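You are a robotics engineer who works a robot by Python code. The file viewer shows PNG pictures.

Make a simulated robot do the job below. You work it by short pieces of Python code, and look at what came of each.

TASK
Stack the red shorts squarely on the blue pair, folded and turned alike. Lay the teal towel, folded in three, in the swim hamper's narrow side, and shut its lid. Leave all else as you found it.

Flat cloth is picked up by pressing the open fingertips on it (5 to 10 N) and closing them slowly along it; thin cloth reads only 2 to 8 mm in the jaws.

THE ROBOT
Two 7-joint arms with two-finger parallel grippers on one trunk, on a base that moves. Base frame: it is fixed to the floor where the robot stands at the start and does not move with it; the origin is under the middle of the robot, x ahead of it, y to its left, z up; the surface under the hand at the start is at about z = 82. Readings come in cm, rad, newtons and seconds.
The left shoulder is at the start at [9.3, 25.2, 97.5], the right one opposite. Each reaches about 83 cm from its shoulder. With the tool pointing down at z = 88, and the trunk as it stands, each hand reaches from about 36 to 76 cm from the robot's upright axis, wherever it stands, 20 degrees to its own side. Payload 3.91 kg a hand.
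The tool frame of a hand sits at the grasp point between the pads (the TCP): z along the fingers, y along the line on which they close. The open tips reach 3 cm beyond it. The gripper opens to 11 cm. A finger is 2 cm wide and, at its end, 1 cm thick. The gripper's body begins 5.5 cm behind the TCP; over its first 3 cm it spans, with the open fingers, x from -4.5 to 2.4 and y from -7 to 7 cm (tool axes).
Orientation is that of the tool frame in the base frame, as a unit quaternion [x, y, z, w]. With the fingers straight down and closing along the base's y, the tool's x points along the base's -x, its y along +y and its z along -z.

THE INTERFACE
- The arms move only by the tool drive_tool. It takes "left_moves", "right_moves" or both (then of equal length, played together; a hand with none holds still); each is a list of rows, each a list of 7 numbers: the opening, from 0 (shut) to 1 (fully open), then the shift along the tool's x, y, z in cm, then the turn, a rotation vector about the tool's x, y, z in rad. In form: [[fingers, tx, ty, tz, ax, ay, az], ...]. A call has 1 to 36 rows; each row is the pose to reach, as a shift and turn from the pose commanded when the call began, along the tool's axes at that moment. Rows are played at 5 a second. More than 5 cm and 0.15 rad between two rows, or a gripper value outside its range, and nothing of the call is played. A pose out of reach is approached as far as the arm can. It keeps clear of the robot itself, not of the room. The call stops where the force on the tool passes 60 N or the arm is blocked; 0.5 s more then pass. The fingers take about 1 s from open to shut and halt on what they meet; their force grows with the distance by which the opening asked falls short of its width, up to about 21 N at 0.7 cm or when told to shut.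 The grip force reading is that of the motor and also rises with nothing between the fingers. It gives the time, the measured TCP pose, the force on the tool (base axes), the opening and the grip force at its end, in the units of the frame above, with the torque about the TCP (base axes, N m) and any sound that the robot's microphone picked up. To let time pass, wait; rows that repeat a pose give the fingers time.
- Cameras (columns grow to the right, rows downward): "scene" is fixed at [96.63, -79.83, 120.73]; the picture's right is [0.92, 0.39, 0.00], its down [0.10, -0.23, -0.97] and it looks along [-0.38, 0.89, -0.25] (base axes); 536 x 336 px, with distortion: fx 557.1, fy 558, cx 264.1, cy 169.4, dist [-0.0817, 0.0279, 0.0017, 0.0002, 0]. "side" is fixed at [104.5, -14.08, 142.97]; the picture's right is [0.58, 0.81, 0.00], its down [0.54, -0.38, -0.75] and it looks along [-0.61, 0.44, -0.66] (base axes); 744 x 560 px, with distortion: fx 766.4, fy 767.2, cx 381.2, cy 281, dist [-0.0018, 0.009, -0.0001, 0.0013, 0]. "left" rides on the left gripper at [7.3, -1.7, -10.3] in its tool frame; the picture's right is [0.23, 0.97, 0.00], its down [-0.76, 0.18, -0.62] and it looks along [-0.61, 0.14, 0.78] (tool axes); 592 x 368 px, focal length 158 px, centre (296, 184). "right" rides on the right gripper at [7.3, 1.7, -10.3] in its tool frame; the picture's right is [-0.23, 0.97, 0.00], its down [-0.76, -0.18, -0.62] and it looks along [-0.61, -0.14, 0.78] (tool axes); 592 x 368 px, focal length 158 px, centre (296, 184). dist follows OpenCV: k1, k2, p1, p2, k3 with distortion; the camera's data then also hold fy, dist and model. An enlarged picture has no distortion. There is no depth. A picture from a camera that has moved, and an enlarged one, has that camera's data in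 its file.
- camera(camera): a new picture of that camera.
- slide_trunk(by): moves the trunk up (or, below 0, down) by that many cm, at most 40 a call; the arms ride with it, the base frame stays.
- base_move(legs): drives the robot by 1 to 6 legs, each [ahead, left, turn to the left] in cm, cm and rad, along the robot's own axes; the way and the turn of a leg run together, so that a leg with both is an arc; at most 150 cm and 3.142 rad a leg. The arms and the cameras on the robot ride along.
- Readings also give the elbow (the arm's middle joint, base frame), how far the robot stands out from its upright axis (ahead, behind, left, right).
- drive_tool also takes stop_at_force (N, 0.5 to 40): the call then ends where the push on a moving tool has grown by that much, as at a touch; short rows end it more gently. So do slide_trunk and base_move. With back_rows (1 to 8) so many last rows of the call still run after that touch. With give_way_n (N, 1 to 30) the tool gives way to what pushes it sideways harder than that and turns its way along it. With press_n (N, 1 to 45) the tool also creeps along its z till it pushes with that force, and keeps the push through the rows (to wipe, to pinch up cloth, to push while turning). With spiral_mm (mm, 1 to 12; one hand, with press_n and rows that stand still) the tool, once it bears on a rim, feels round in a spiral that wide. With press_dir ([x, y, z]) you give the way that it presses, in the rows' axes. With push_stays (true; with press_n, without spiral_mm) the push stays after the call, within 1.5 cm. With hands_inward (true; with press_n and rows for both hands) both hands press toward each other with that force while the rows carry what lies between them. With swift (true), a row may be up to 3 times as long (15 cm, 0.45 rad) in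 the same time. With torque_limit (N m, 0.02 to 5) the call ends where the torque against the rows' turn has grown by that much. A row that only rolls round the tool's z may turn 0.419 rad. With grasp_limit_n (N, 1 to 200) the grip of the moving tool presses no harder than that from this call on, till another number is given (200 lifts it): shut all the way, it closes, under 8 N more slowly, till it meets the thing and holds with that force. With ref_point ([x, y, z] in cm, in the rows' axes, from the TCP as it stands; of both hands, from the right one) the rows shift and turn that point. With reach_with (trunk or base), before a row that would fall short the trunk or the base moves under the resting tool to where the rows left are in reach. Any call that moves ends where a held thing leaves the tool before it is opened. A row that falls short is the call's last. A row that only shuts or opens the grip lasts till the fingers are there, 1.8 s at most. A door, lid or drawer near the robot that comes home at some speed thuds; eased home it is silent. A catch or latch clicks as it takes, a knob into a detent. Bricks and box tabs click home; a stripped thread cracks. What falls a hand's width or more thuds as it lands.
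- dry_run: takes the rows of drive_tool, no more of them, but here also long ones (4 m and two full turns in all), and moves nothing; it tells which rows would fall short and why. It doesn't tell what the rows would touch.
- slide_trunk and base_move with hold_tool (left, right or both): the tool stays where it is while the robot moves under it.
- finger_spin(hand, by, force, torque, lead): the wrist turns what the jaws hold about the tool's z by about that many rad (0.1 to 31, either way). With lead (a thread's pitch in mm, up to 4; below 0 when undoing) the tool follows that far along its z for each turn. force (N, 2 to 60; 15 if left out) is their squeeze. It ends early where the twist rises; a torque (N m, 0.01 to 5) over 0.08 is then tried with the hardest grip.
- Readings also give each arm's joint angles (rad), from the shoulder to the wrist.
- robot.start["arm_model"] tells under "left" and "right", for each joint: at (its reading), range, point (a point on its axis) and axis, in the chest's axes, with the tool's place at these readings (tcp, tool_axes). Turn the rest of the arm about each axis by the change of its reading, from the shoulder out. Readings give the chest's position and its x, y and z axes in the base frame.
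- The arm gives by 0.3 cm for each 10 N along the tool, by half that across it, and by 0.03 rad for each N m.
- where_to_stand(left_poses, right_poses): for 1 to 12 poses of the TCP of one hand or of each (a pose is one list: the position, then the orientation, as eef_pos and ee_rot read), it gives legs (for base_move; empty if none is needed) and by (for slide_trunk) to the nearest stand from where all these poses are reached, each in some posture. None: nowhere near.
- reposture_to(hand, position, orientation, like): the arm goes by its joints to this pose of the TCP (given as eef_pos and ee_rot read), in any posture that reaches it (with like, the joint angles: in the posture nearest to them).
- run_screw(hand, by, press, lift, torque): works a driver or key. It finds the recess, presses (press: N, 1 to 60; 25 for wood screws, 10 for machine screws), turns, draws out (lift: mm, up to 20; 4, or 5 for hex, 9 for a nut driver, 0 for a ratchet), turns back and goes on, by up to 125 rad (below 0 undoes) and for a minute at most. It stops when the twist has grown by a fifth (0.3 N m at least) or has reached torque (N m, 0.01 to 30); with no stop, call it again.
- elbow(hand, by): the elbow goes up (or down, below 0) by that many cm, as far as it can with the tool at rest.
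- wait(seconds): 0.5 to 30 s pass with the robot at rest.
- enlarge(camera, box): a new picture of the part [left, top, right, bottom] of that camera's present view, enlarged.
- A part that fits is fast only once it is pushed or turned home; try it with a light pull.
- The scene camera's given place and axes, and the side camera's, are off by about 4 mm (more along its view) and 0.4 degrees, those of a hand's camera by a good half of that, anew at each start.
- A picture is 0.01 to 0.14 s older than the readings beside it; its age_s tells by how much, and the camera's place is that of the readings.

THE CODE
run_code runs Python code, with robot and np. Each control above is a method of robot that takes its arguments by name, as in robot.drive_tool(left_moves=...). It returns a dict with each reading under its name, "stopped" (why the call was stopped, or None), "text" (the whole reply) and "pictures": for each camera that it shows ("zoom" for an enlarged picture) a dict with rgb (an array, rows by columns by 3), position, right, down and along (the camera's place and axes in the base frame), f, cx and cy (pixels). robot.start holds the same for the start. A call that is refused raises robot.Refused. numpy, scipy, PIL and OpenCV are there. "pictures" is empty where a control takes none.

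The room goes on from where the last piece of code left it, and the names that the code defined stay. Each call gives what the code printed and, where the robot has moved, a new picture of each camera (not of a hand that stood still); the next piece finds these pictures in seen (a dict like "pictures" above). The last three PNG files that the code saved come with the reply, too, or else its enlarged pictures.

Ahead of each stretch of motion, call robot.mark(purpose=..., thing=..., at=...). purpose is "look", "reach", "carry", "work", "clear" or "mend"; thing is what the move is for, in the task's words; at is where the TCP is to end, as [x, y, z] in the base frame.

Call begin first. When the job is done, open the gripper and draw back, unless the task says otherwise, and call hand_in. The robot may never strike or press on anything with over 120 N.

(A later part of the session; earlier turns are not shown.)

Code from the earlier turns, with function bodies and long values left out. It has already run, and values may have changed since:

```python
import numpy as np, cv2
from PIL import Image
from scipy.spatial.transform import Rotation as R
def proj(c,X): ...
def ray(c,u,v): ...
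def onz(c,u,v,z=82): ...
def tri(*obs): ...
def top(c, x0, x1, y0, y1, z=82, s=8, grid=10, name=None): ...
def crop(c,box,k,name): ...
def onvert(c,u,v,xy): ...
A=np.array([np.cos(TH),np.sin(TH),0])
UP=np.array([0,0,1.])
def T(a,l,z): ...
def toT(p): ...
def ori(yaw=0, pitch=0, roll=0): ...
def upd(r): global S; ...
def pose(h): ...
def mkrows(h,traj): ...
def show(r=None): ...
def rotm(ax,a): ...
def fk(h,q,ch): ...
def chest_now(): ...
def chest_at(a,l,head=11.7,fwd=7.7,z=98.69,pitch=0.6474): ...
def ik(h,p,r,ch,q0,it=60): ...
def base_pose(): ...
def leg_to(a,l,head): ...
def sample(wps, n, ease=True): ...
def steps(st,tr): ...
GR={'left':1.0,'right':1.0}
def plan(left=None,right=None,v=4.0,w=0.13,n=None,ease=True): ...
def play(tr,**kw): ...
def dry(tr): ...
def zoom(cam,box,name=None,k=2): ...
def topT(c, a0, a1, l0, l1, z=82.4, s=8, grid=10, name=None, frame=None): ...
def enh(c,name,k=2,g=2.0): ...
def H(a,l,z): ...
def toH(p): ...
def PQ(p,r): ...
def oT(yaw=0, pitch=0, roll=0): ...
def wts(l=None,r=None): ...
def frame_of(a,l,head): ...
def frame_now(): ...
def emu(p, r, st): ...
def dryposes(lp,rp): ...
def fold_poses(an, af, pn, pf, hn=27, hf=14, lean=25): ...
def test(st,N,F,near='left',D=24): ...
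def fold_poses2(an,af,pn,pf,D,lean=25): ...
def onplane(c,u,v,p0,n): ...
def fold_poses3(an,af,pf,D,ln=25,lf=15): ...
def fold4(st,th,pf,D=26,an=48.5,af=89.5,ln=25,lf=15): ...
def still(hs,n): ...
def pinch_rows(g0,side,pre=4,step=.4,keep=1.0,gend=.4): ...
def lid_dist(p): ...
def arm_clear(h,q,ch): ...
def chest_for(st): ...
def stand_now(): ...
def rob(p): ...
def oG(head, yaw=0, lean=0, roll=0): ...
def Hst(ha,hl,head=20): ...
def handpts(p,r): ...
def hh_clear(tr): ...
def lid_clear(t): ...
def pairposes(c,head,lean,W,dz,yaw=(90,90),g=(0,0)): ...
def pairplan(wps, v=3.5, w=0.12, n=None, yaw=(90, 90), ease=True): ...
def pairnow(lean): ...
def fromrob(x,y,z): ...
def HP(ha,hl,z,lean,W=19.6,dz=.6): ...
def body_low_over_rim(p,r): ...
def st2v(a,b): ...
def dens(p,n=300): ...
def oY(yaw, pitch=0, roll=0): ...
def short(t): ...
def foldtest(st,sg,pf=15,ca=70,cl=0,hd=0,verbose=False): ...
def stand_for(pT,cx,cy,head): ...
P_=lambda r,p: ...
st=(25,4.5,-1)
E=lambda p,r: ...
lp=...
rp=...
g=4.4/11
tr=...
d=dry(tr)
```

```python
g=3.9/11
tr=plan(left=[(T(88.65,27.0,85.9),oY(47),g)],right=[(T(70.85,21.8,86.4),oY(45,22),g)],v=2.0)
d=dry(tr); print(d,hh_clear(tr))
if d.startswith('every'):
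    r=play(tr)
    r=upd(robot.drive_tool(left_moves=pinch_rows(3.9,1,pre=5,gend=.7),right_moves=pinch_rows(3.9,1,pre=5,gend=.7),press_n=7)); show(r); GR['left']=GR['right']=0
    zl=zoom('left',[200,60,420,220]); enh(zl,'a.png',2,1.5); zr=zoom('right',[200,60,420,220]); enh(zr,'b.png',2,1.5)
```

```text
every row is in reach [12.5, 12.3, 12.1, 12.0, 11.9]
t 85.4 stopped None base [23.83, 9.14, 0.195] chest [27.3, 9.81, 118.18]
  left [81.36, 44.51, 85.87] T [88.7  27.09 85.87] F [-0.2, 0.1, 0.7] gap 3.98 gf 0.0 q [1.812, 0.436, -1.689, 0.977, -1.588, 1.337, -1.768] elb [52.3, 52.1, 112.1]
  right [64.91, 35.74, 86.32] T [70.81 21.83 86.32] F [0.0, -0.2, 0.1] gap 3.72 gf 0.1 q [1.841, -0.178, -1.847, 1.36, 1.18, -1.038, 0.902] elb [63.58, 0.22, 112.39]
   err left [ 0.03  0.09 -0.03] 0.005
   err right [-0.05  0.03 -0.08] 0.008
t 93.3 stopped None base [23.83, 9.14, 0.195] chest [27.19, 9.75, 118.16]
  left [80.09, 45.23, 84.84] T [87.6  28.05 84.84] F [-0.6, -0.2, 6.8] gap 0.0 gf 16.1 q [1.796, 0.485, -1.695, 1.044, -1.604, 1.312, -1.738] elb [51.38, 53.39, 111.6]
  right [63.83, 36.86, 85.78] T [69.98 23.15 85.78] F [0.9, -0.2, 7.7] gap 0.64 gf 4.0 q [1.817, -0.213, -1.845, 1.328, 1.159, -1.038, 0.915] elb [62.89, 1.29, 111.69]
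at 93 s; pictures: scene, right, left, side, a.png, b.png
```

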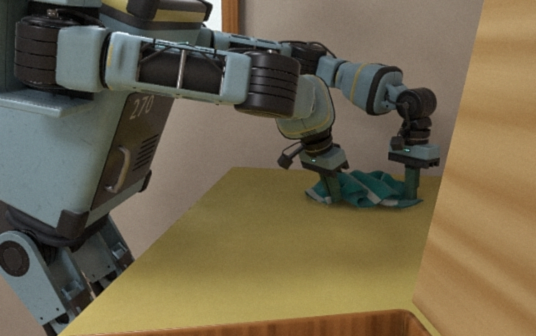

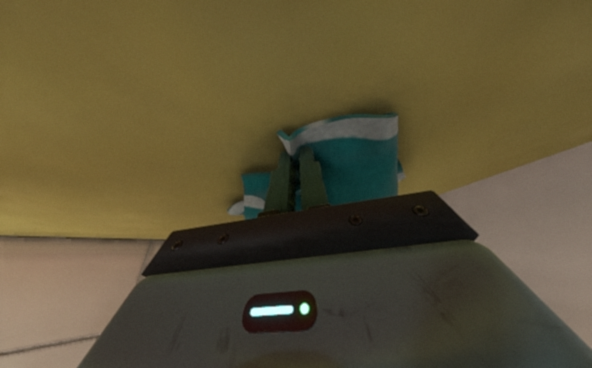

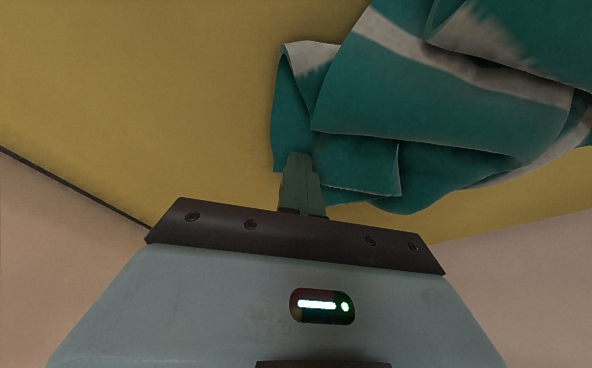

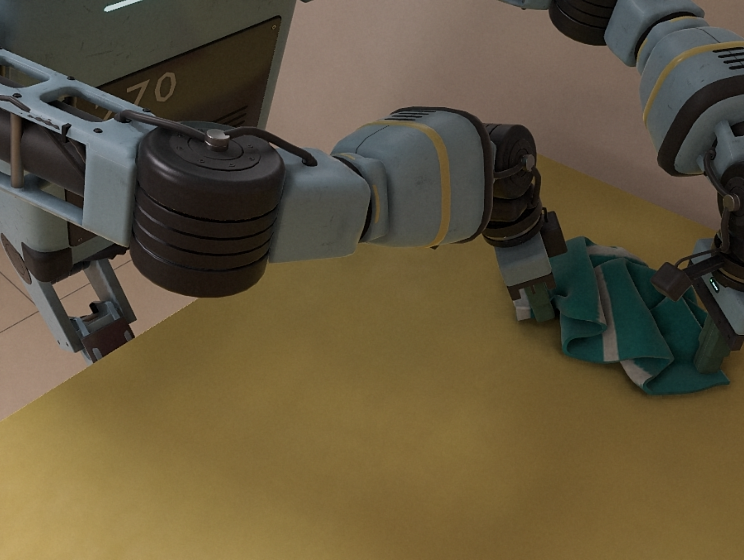

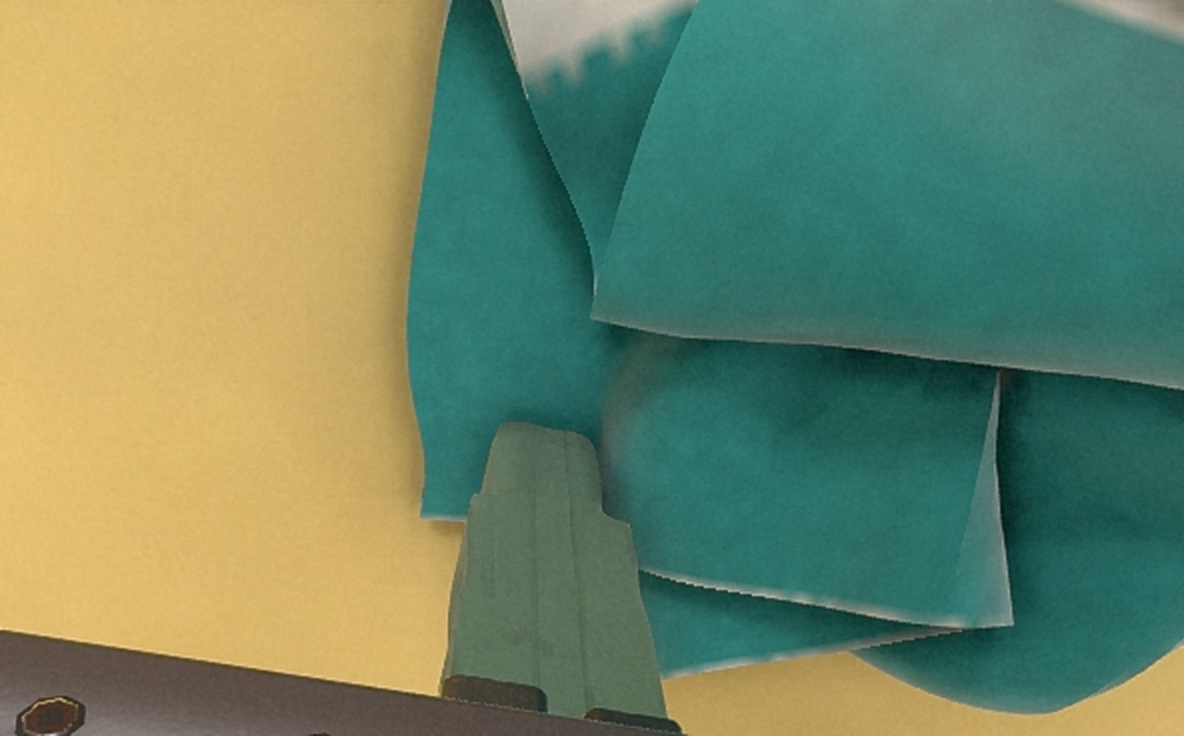

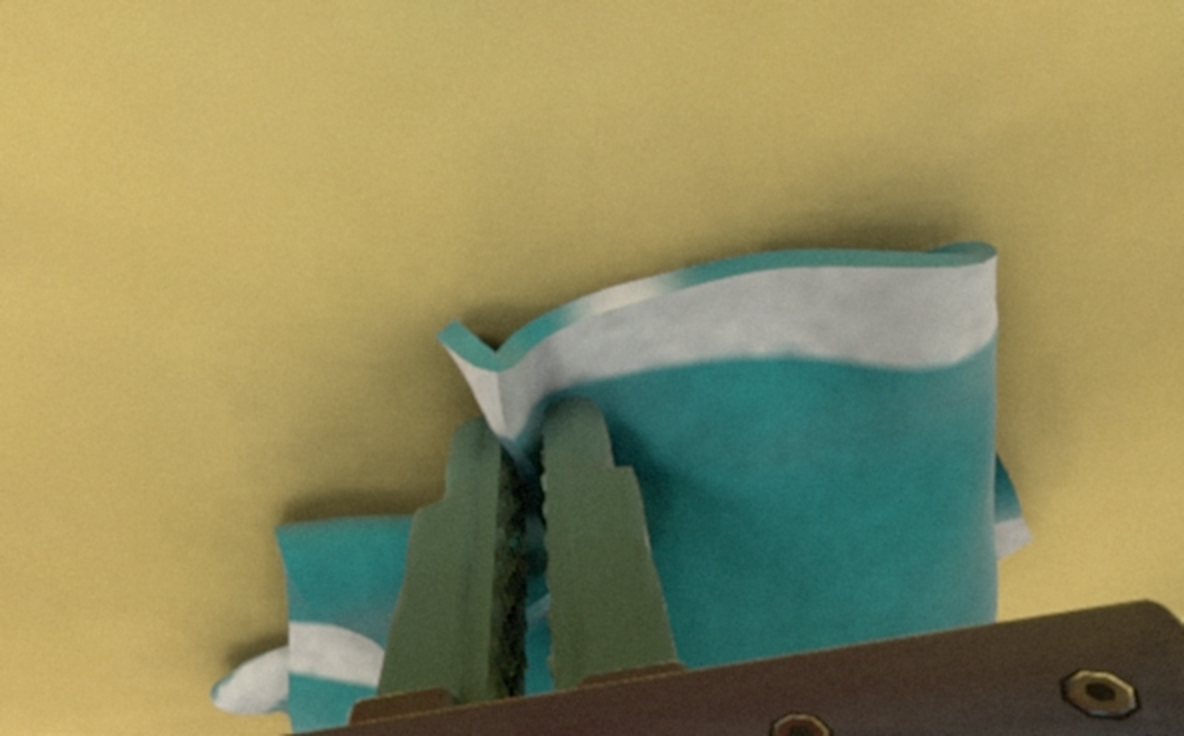

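```python
B=toT(onz(zl,422/2,517/2,82.2)); B2=toT(onz(zl,408/2,330/2,82.2)); print(B,B2)
u=np.array([np.cos(np.radians(47)),np.sin(np.radians(47)),0]); v=np.array([-u[1],u[0],0])
Bp=B-1.9*u+0.6*v; print(Bp)
robot.mark(purpose='mend',thing='teal towel',at=[float(x) for x in T(Bp[0],Bp[1],85)])
pl,rl=pose('left'); g=4.0/11
tr={'left':[(pl+UP*.9,rl,0),(T(87.9,27.6,86.6),oY(47,0,2),.12),(T(88.4,27.1,86.9),oY(47,0,4.5),.26),(T(Bp[0],Bp[1],86.7),oY(47,0,6.5),g),(T(Bp[0],Bp[1],86.1),oY(47,0,6.5),g),(T(Bp[0],Bp[1],85.5),oY(47,0,6.5),g)]}
r=play(tr); m0=np.array(r['left_moment']); f0=np.array(r['left_wrist_force'])
r=upd(robot.drive_tool(left_moves=[[g,0,0,0,0,0,0]]*6,press_n=7)); show(r)
m=np.array(r['left_moment'])-m0; f=np.array(r['left_wrist_force'])-f0
uw=T(u[0],u[1],0); vw=T(v[0],v[1],0)
print(m,f,'load centre along +y (cm):',(100*(m@uw)-3*(f@vw))/f[2])
zl=zoom('left',[200,60,420,220]); enh(zl,'a.png',2,1.5)
```

```text
[90.34 28.08 82.2 ] [88.2  24.58 82.2 ]
[88.60539089 27.09962698 82.2       ]
t 95.7 stopped None base [23.83, 9.14, 0.195] chest [27.24, 9.77, 118.16]
  left [81.15, 44.65, 85.08] T [88.52 27.27 85.08] F [0.1, 0.7, -0.1] gap 3.98 gf 0.1 q [1.803, 0.34, -1.714, 0.822, -1.581, 1.435, -1.822] elb [53.79, 49.21, 111.51]
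  right [63.84, 36.87, 85.77] T [69.99 23.16 85.77] F [0.4, -0.7, 8.1] gap 0.64 gf 3.9 q [1.819, -0.213, -1.845, 1.33, 1.161, -1.04, 0.915] elb [62.89, 1.29, 111.69]
   err left [-0.12  0.15 -0.42] 0.009
t 97.0 stopped None base [23.83, 9.14, 0.195] chest [27.19, 9.74, 118.16]
  left [81.16, 44.59, 84.79] T [88.52 27.21 84.79] F [-0.8, -0.1, 7.2] gap 3.95 gf 0.0 q [1.798, 0.34, -1.712, 0.817, -1.583, 1.424, -1.826] elb [53.8, 49.2, 111.4]
  right [63.83, 36.86, 85.77] T [69.98 23.15 85.77] F [1.2, -0.3, 8.3] gap 0.64 gf 3.6 q [1.817, -0.213, -1.845, 1.328, 1.159, -1.038, 0.915] elb [62.89, 1.29, 111.69]
[-0.04 -0.14 -0.02] [-0.9 -0.8  7.3] load centre along +y (cm): -2.0685880879760408
at 97 s; pictures: scene, left, side, a.png
```

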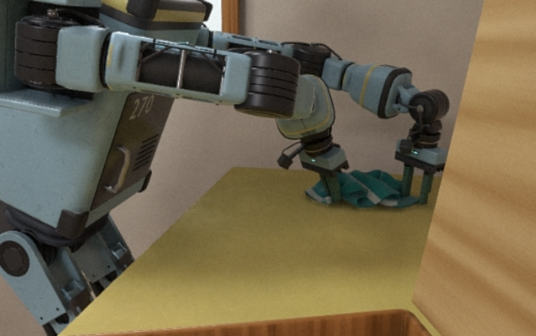

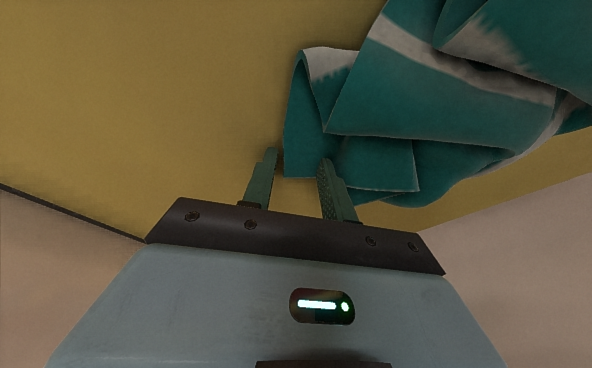

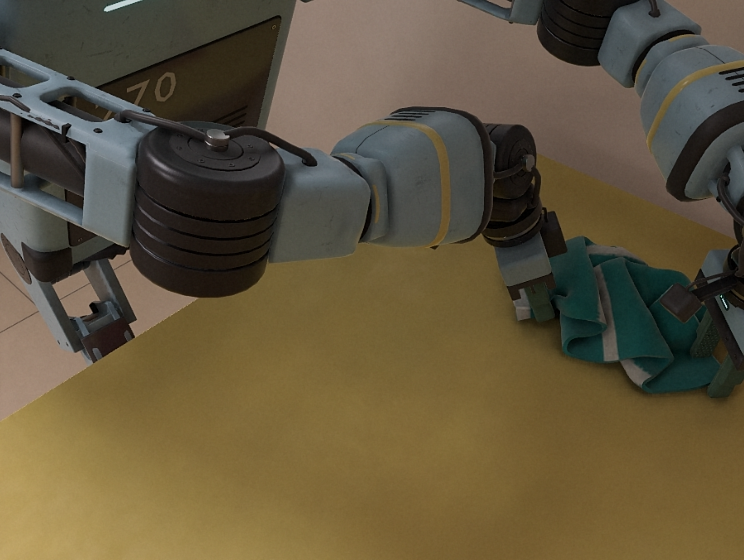

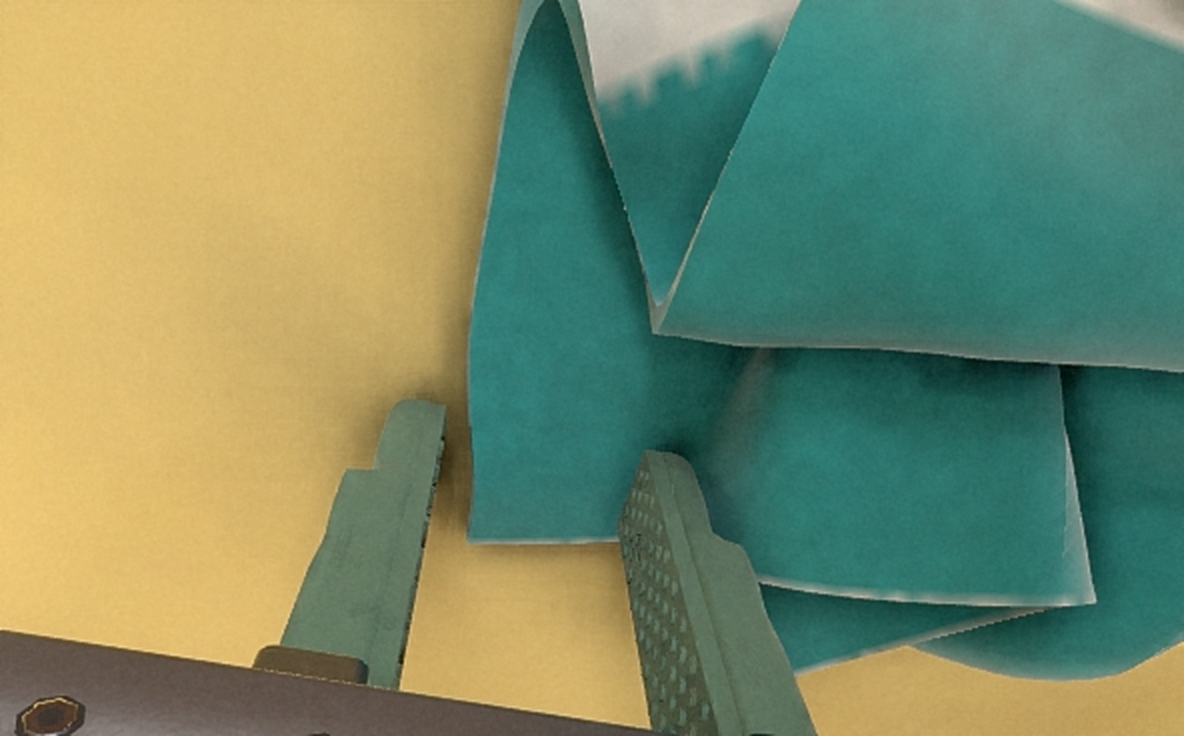

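```python
def pinch_rows2(g0,side,roll,pre=1,step=.4,gend=.7,extra=.1):
    rows=[[g0/11,0,0,0,0,0,0]]*pre; s=np.sin(np.radians(abs(roll)))
    for g in list(np.arange(g0-step,1.15,-step))+[.6,0,0]:
        f=(g0-max(g,gend))/2; rows.append([float(g/11),0,float(side*f),float(f*s+extra*f/((g0-gend)/2)),0,0,0])
    return rows
r=upd(robot.drive_tool(left_moves=pinch_rows2(4.0,1,6.5),press_n=7)); show(r); GR['left']=0
zl=zoom('left',[200,60,420,220]); enh(zl,'a.png',2,1.5)
```

```text
t 104.2 stopped None base [23.83, 9.14, 0.195] chest [27.21, 9.73, 118.16]
  left [79.78, 45.5, 84.69] T [87.35 28.38 84.69] F [1.0, -1.2, 6.7] gap 0.7 gf 6.0 q [1.801, 0.407, -1.719, 0.925, -1.595, 1.421, -1.777] elb [52.72, 51.2, 111.6]
  right [63.83, 36.86, 85.78] T [69.98 23.15 85.78] F [0.8, -0.2, 7.9] gap 0.64 gf 3.7 q [1.817, -0.213, -1.845, 1.328, 1.159, -1.038, 0.915] elb [62.89, 1.29, 111.69]
at 104 s; pictures: scene, left, side, a.png
```

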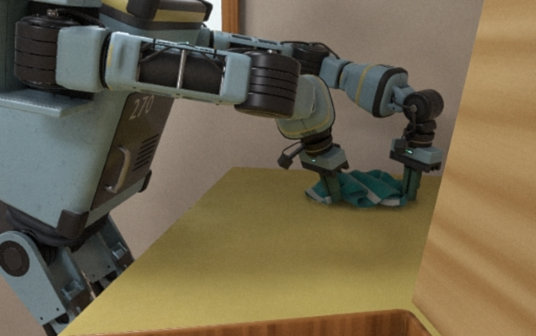

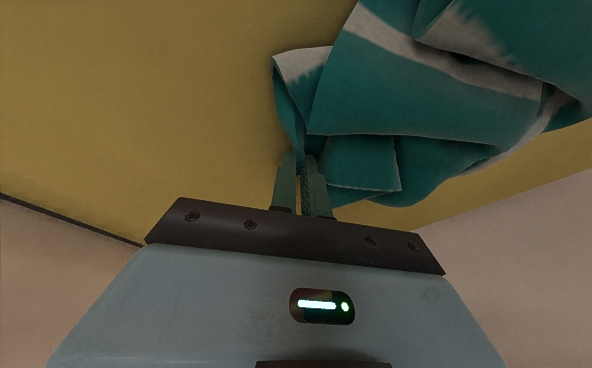

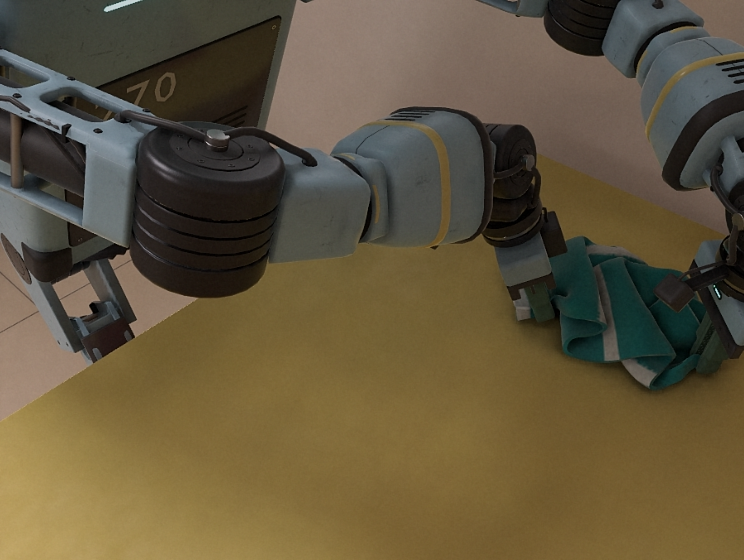

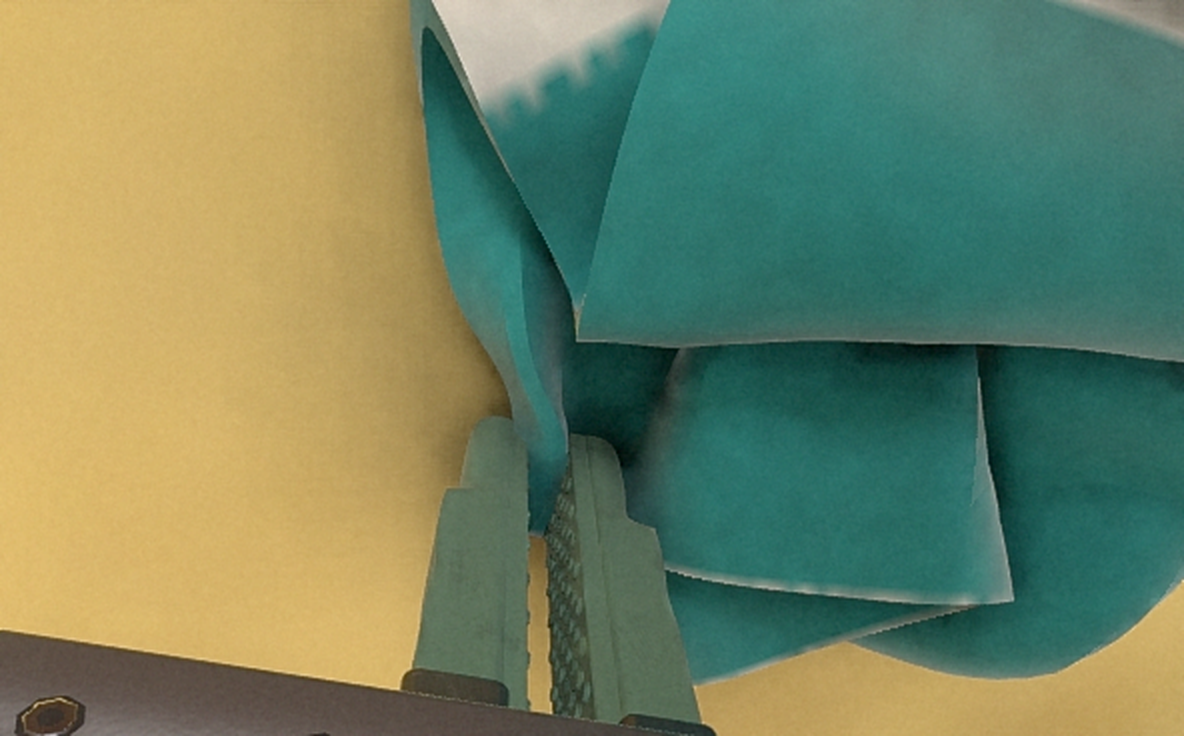

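```python
robot.mark(purpose='work',thing='teal towel',at=[float(x) for x in T(84,14,87)])
tr=plan(left=[(T(85.5,27.5,93),oY(52,0,3),0),(T(77,22,105),oY(70,0,0),0),(T(66,13,117.5),oY(90,-5),0)],right=[(T(68,16,94),oY(52,22),0),(T(65,-5,106),oY(70,20),0),(T(66,-25,118.3),oY(90,18),0)],v=3.3)
d=dry(tr); print(len(tr['left']),d,[round(float(np.linalg.norm(a[0]-b[0])),1) for a,b in zip(tr['left'],tr['right'])])
if d.startswith('every'):
    r=play(tr)
```

```text
24 every row is in reach [18.5, 19.0, 19.4, 20.0, 20.6, 21.3, 22.1, 22.8, 23.6, 24.4, 25.3, 26.3, 27.4, 28.6, 29.8, 30.9, 32.0, 33.0, 34.1, 35.0, 35.9, 36.7, 37.4, 38.0]
t 109.5 stopped None base [23.83, 9.14, 0.195] chest [27.31, 9.82, 118.09]
  left [61.91, 26.43, 117.18] T [ 65.98  13.33 117.18] F [0.1, 0.2, -0.2] gap 0.64 gf 4.6 q [2.349, 0.555, -1.436, 1.888, -1.134, 1.684, -0.164] elb [48.31, 55.0, 128.7]
  right [69.9, -10.76, 118.3] T [ 66.27 -24.71 118.3 ] F [-0.3, 0.0, -0.7] gap 0.62 gf 3.2 q [2.316, 1.121, -1.391, 1.916, 2.1, -1.733, -0.642] elb [55.31, -39.5, 123.6]
   err left [-0.08  0.32 -0.32] 0.008
   err right [0.2  0.34 0.  ] 0.011
at 109 s; pictures: scene, right, left, side
```

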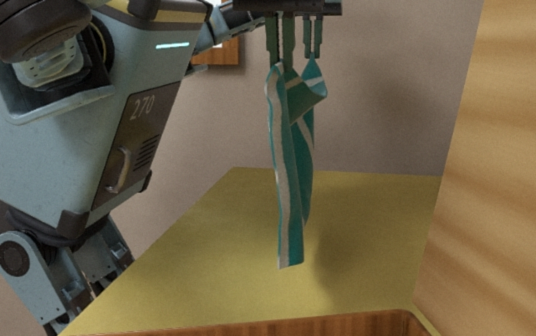

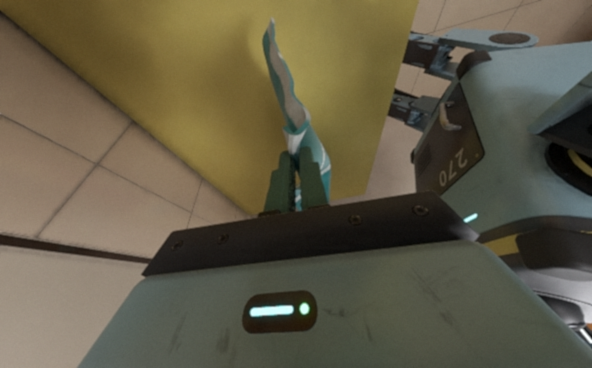

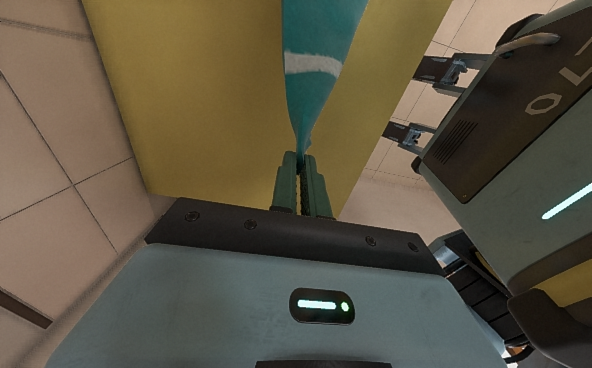

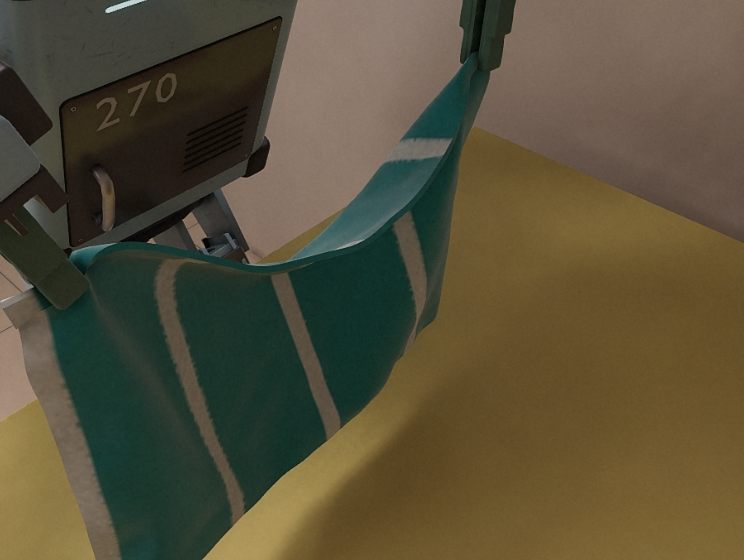

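```python
P12={k:robot.camera(camera=k)['pictures'][k] for k in('left','right','side','scene')}
tc=zoom('scene',[230,40,360,280]); enh(tc,'a.png',3,1.2)
ts=zoom('side',[0,30,520,560]); enh(ts,'b.png',2,1.4)
```

```text
at 113 s; pictures: a.png, b.png
```

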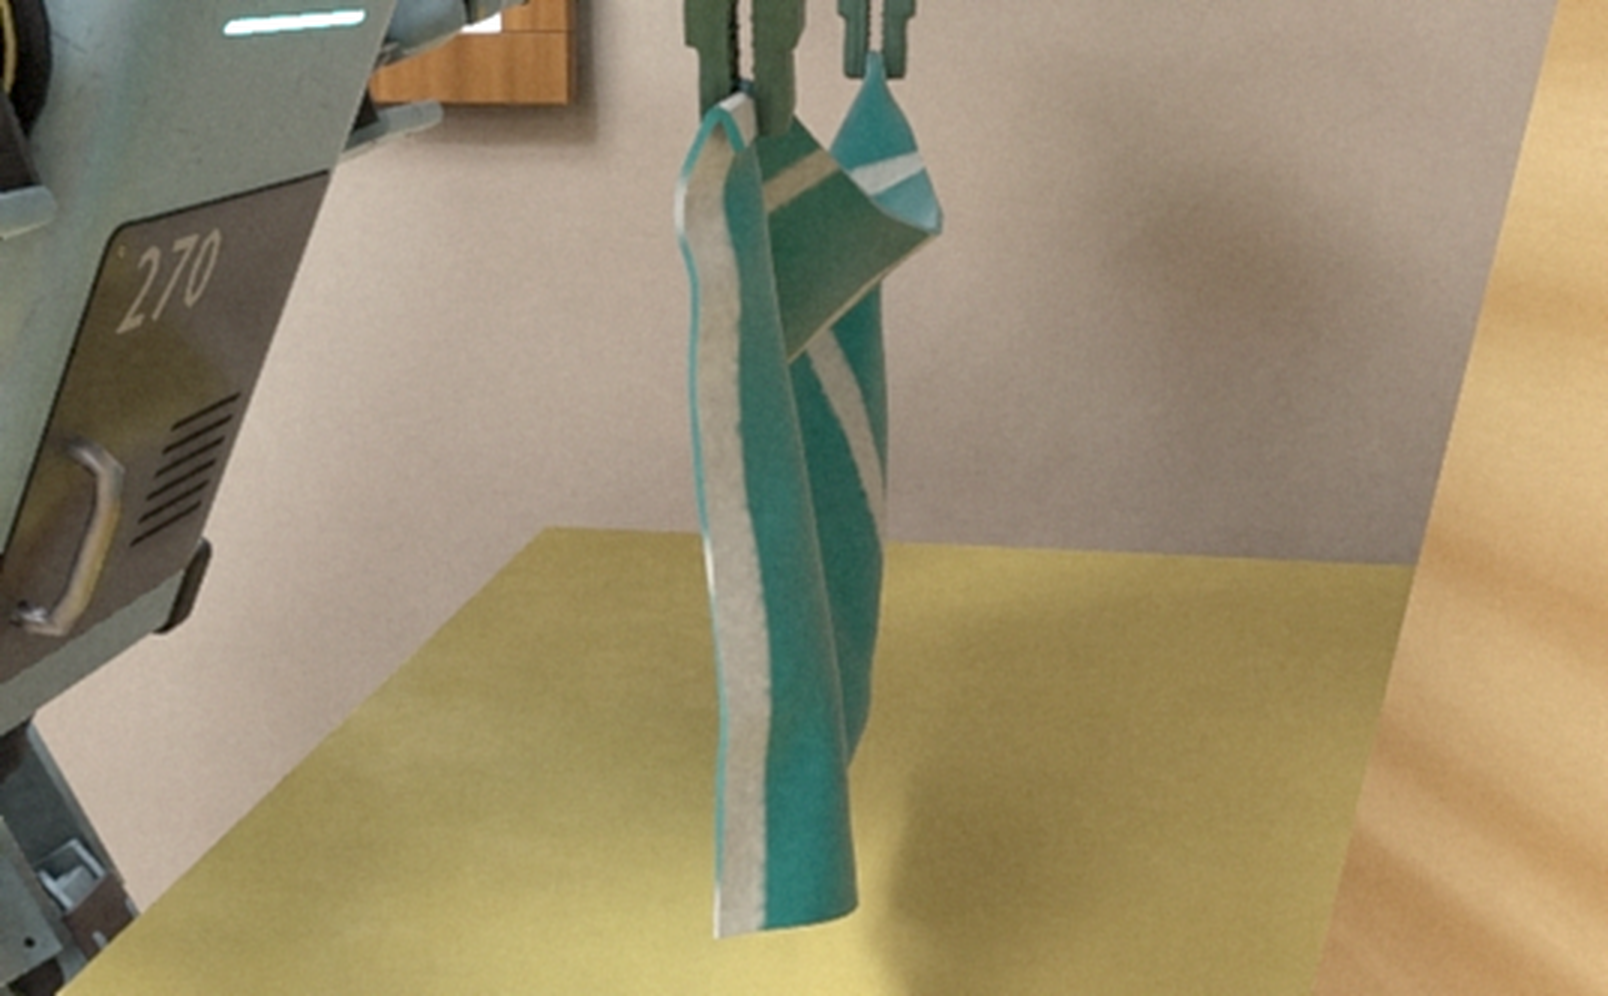

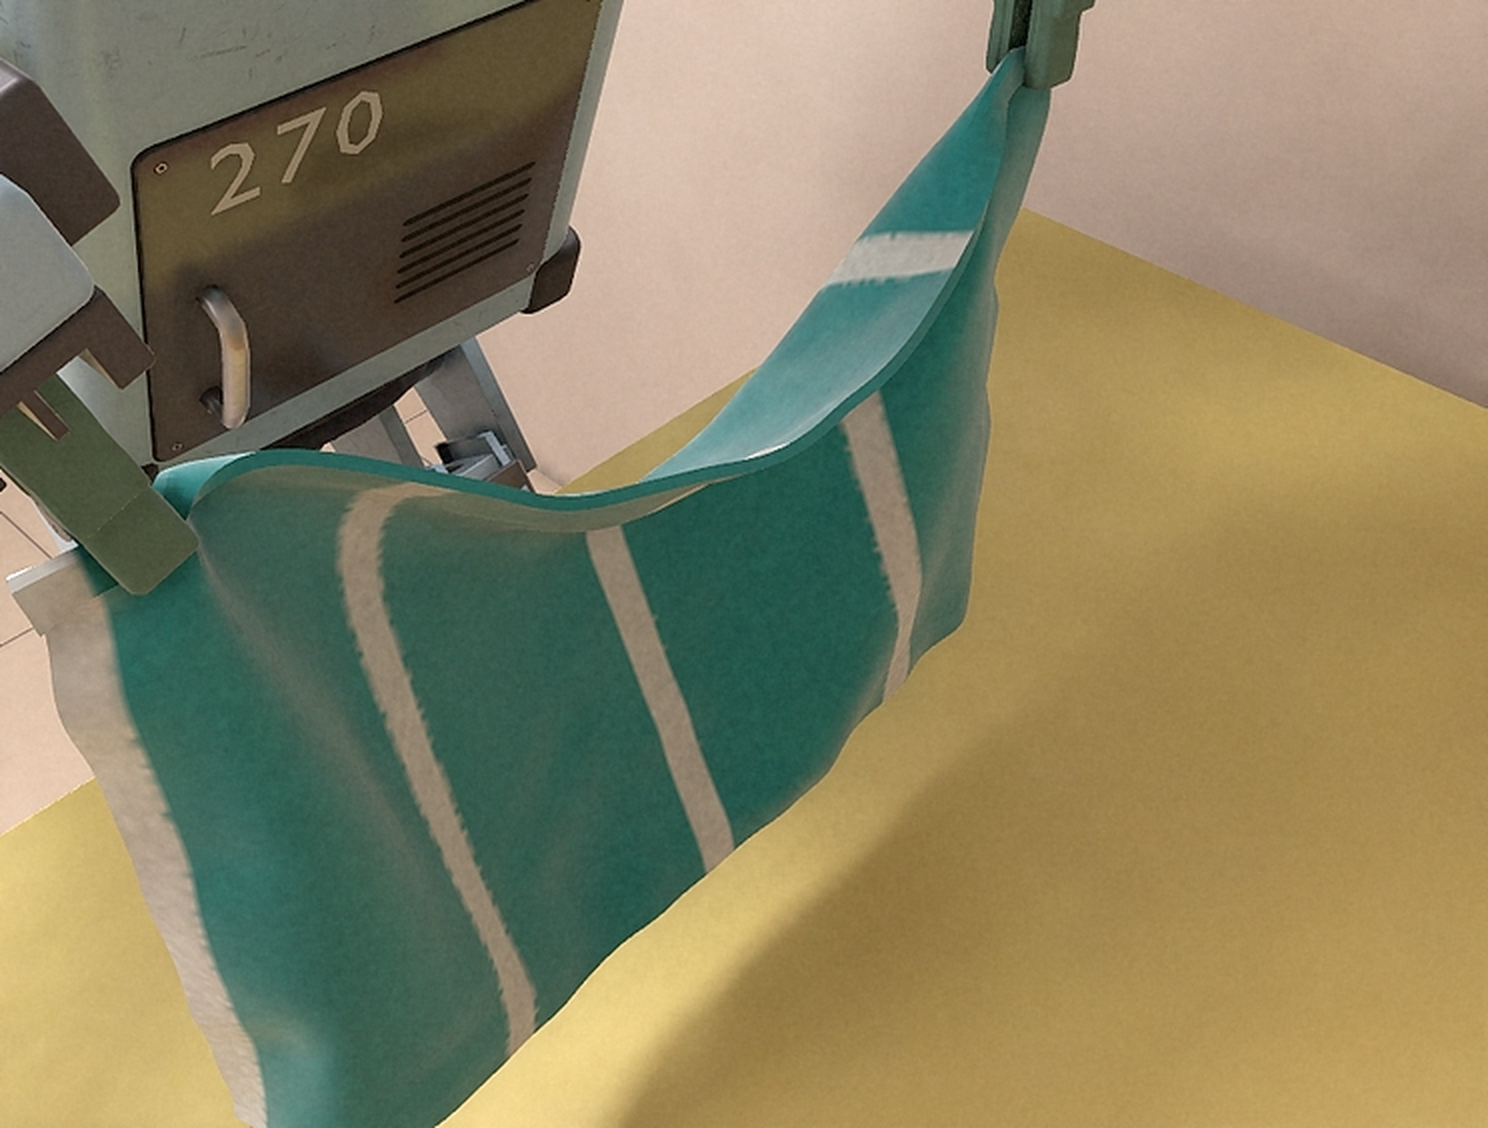

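```python
pts={}
for nm,a,b in [('A',(42,635),(742,152)),('Aapex',(8,580),(718,112)),('s2',(432,470),(828,155)),('s3',(765,458),(940,232)),('s4',(968,252),(922,162)),('gripL',(1018,50),(876,52))]:
    X,e=st2v(a,b); pts[nm]=X; print(nm,X,e)
ks=['A','s2','s3','s4','gripL']; print([round(float(np.linalg.norm(pts[a]-pts[b])),1) for a,b in zip(ks,ks[1:])])
print('bottom right',tri((tc,718/3,937/3),(robot.camera(camera='right')['pictures']['right'],272,17)))
print('bottom left',toT(onplane(ts,965/2,625/2,T(66,0,0),A)),toT(onplane(ts,720/2,862/2,T(66,0,0),A)))
```

```text
A [ 66.42 -27.1  114.73] [0.07, 0.07]
Aapex [ 65.63 -27.1  115.98] [0.14, 0.14]
s2 [ 67.55 -16.25 113.87] [0.25, 0.25]
s3 [ 70.7   -6.19 110.06] [0.28, 0.28]
s4 [ 68.94   6.05 111.6 ] [0.11, 0.11]
gripL [ 66.03  12.22 116.2 ] [0.2, 0.2]
[10.9, 11.2, 12.5, 8.2]
bottom right (array([ 71.25, -15.37,  89.63]), [0.38, 0.38])
bottom left [66.   11.77 86.79] [66.   -5.2  84.36]
at 113 s; pictures: none, as the robot has not moved
```

```python
def LR(a,z,lean,W,c=-6.0,dz=.8):
    return (T(a,c+W/2+.4,z),P_(oG(0,90,lean),-8),0),(T(a,c-W/2-.9,z+dz),P_(oG(0,90,lean),18),0)
w1=[LR(60,117,-10,40),LR(57,115,-16,41.0)]
tr=plan(left=[w[0] for w in w1],right=[w[1] for w in w1],v=1.8)
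d=dry(tr); print(len(tr['left']),d)
w2=[LR(58.5,111,-18,41),LR(70,100.5,-20,41),LR(80,90.5,-20,41),LR(84.3,86.3,-20,41)]
print(dryposes([w[0][:2] for w in w1+w2],[w[1][:2] for w in w1+w2]))
if d.startswith('every'):
    r=play(tr)
```

```text
7 every row is in reach
every row is in reach
t 115.0 stopped None base [23.83, 9.14, 0.195] chest [27.33, 9.82, 118.04]
  left [52.83, 26.08, 115.08] T [ 57.02  14.82 115.08] F [0.6, 0.1, -0.2] gap 0.63 gf 4.7 q [2.292, 0.663, -1.4, 2.1, -0.88, 1.623, -0.014] elb [46.7, 57.91, 126.51]
  right [61.35, -15.32, 115.78] T [ 56.97 -27.44 115.78] F [-0.1, 0.4, -0.4] gap 0.62 gf 2.5 q [2.316, 1.311, -1.429, 2.093, 2.325, -1.838, -0.553] elb [50.61, -43.3, 121.5]
   err left [ 0.04 -0.07  0.08] 0.0
   err right [-0.02 -0.05 -0.02] 0.006
at 115 s; pictures: scene, right, left, side
```

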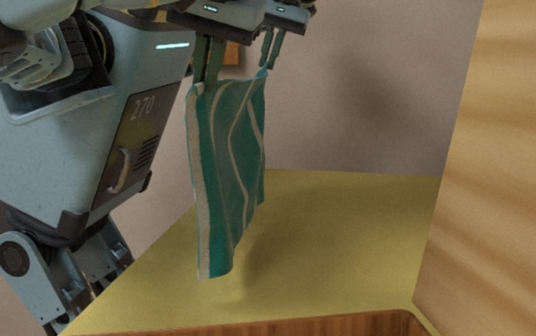

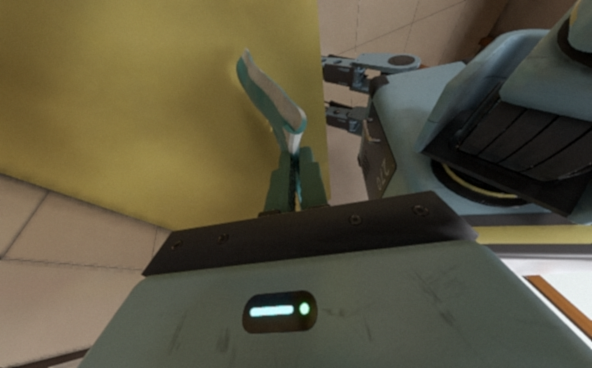

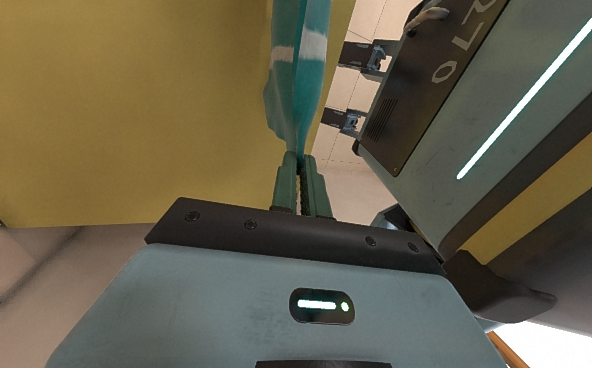

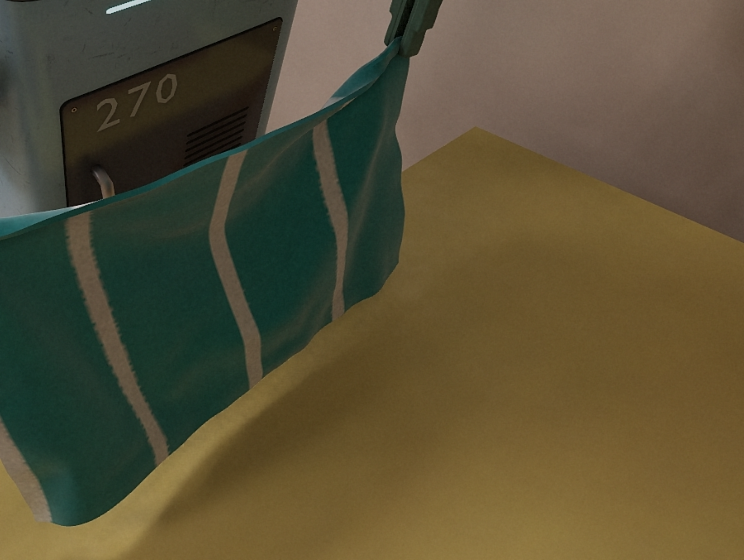

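```python
w2=[LR(60,111,-18,41.3),LR(70,101.5,-20,41.3),LR(80,91,-20,41.3),LR(84.5,86.3,-20,41.3)]
tr=plan(left=[w[0] for w in w2],right=[w[1] for w in w2],v=2.6)
d=dry(tr); print(len(tr['left']),d)
if d.startswith('every'):
    r=play(tr)
```

```text
20 every row is in reach
t 121.6 stopped None base [23.83, 9.14, 0.195] chest [27.33, 9.82, 118.05]
  left [79.68, 31.89, 86.25] T [84.49 15.07 86.25] F [0.4, 0.4, 0.3] gap 0.63 gf 5.2 q [1.78, 0.127, -1.651, 0.641, -1.312, 1.588, -1.04] elb [56.09, 42.5, 110.61]
  right [88.16, -9.66, 86.94] T [ 84.37 -27.34  86.94] F [-0.6, 0.5, -0.2] gap 0.6 gf 2.8 q [1.772, 0.469, -1.63, 0.59, 1.955, -1.651, -1.429] elb [66.2, -20.8, 110.91]
   err left [-0.01  0.02 -0.05] 0.006
   err right [-0.17  0.18 -0.16] 0.011
at 122 s; pictures: scene, right, left, side
```

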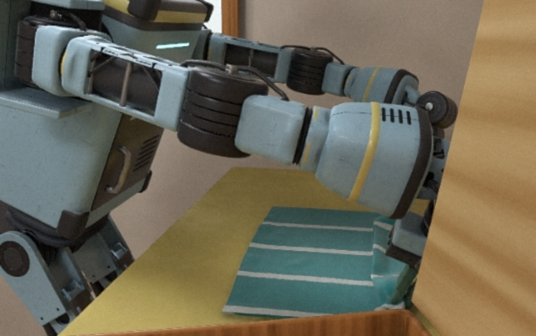

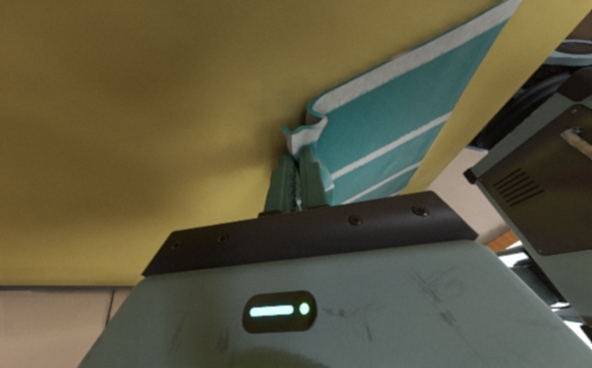

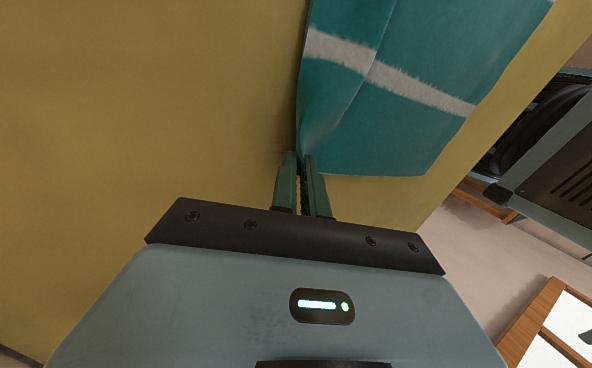

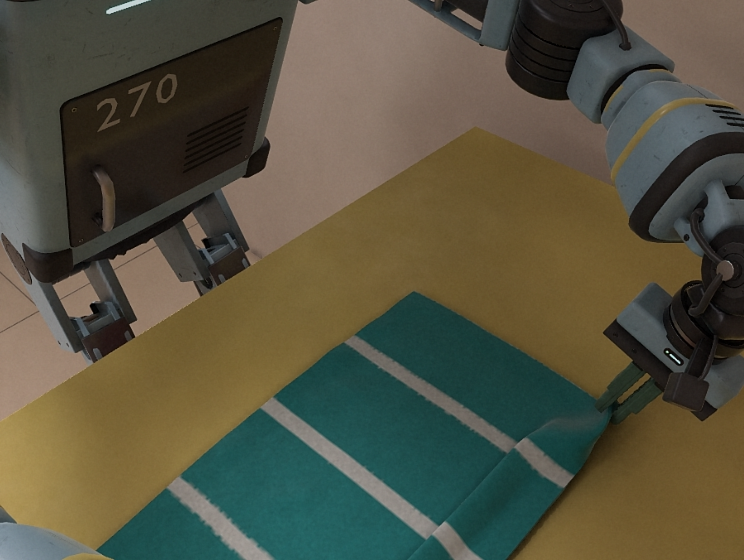

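```python
P13={k:robot.camera(camera=k)['pictures'][k] for k in('left','right','side','scene')}
a=topT(P13['side'],48,96,-36,24,z=82.6,s=14,grid=2); Image.fromarray(np.clip(a*1.5,0,255).astype(np.uint8)).save('a.png')
tc=zoom('scene',[210,190,430,330]); enh(tc,'b.png',3,1.3)
zr=zoom('right',[250,60,400,210]); enh(zr,'c.png',2,1.5)
print(toT(onz(P13['scene'],222,310,82.6)),toT(onz(P13['right'],521,0,82.6)))
```

```text
[ 58.99 -30.17  82.6 ] [ 58.59 -30.1   82.6 ]
at 122 s; pictures: a.png, b.png, c.png
```

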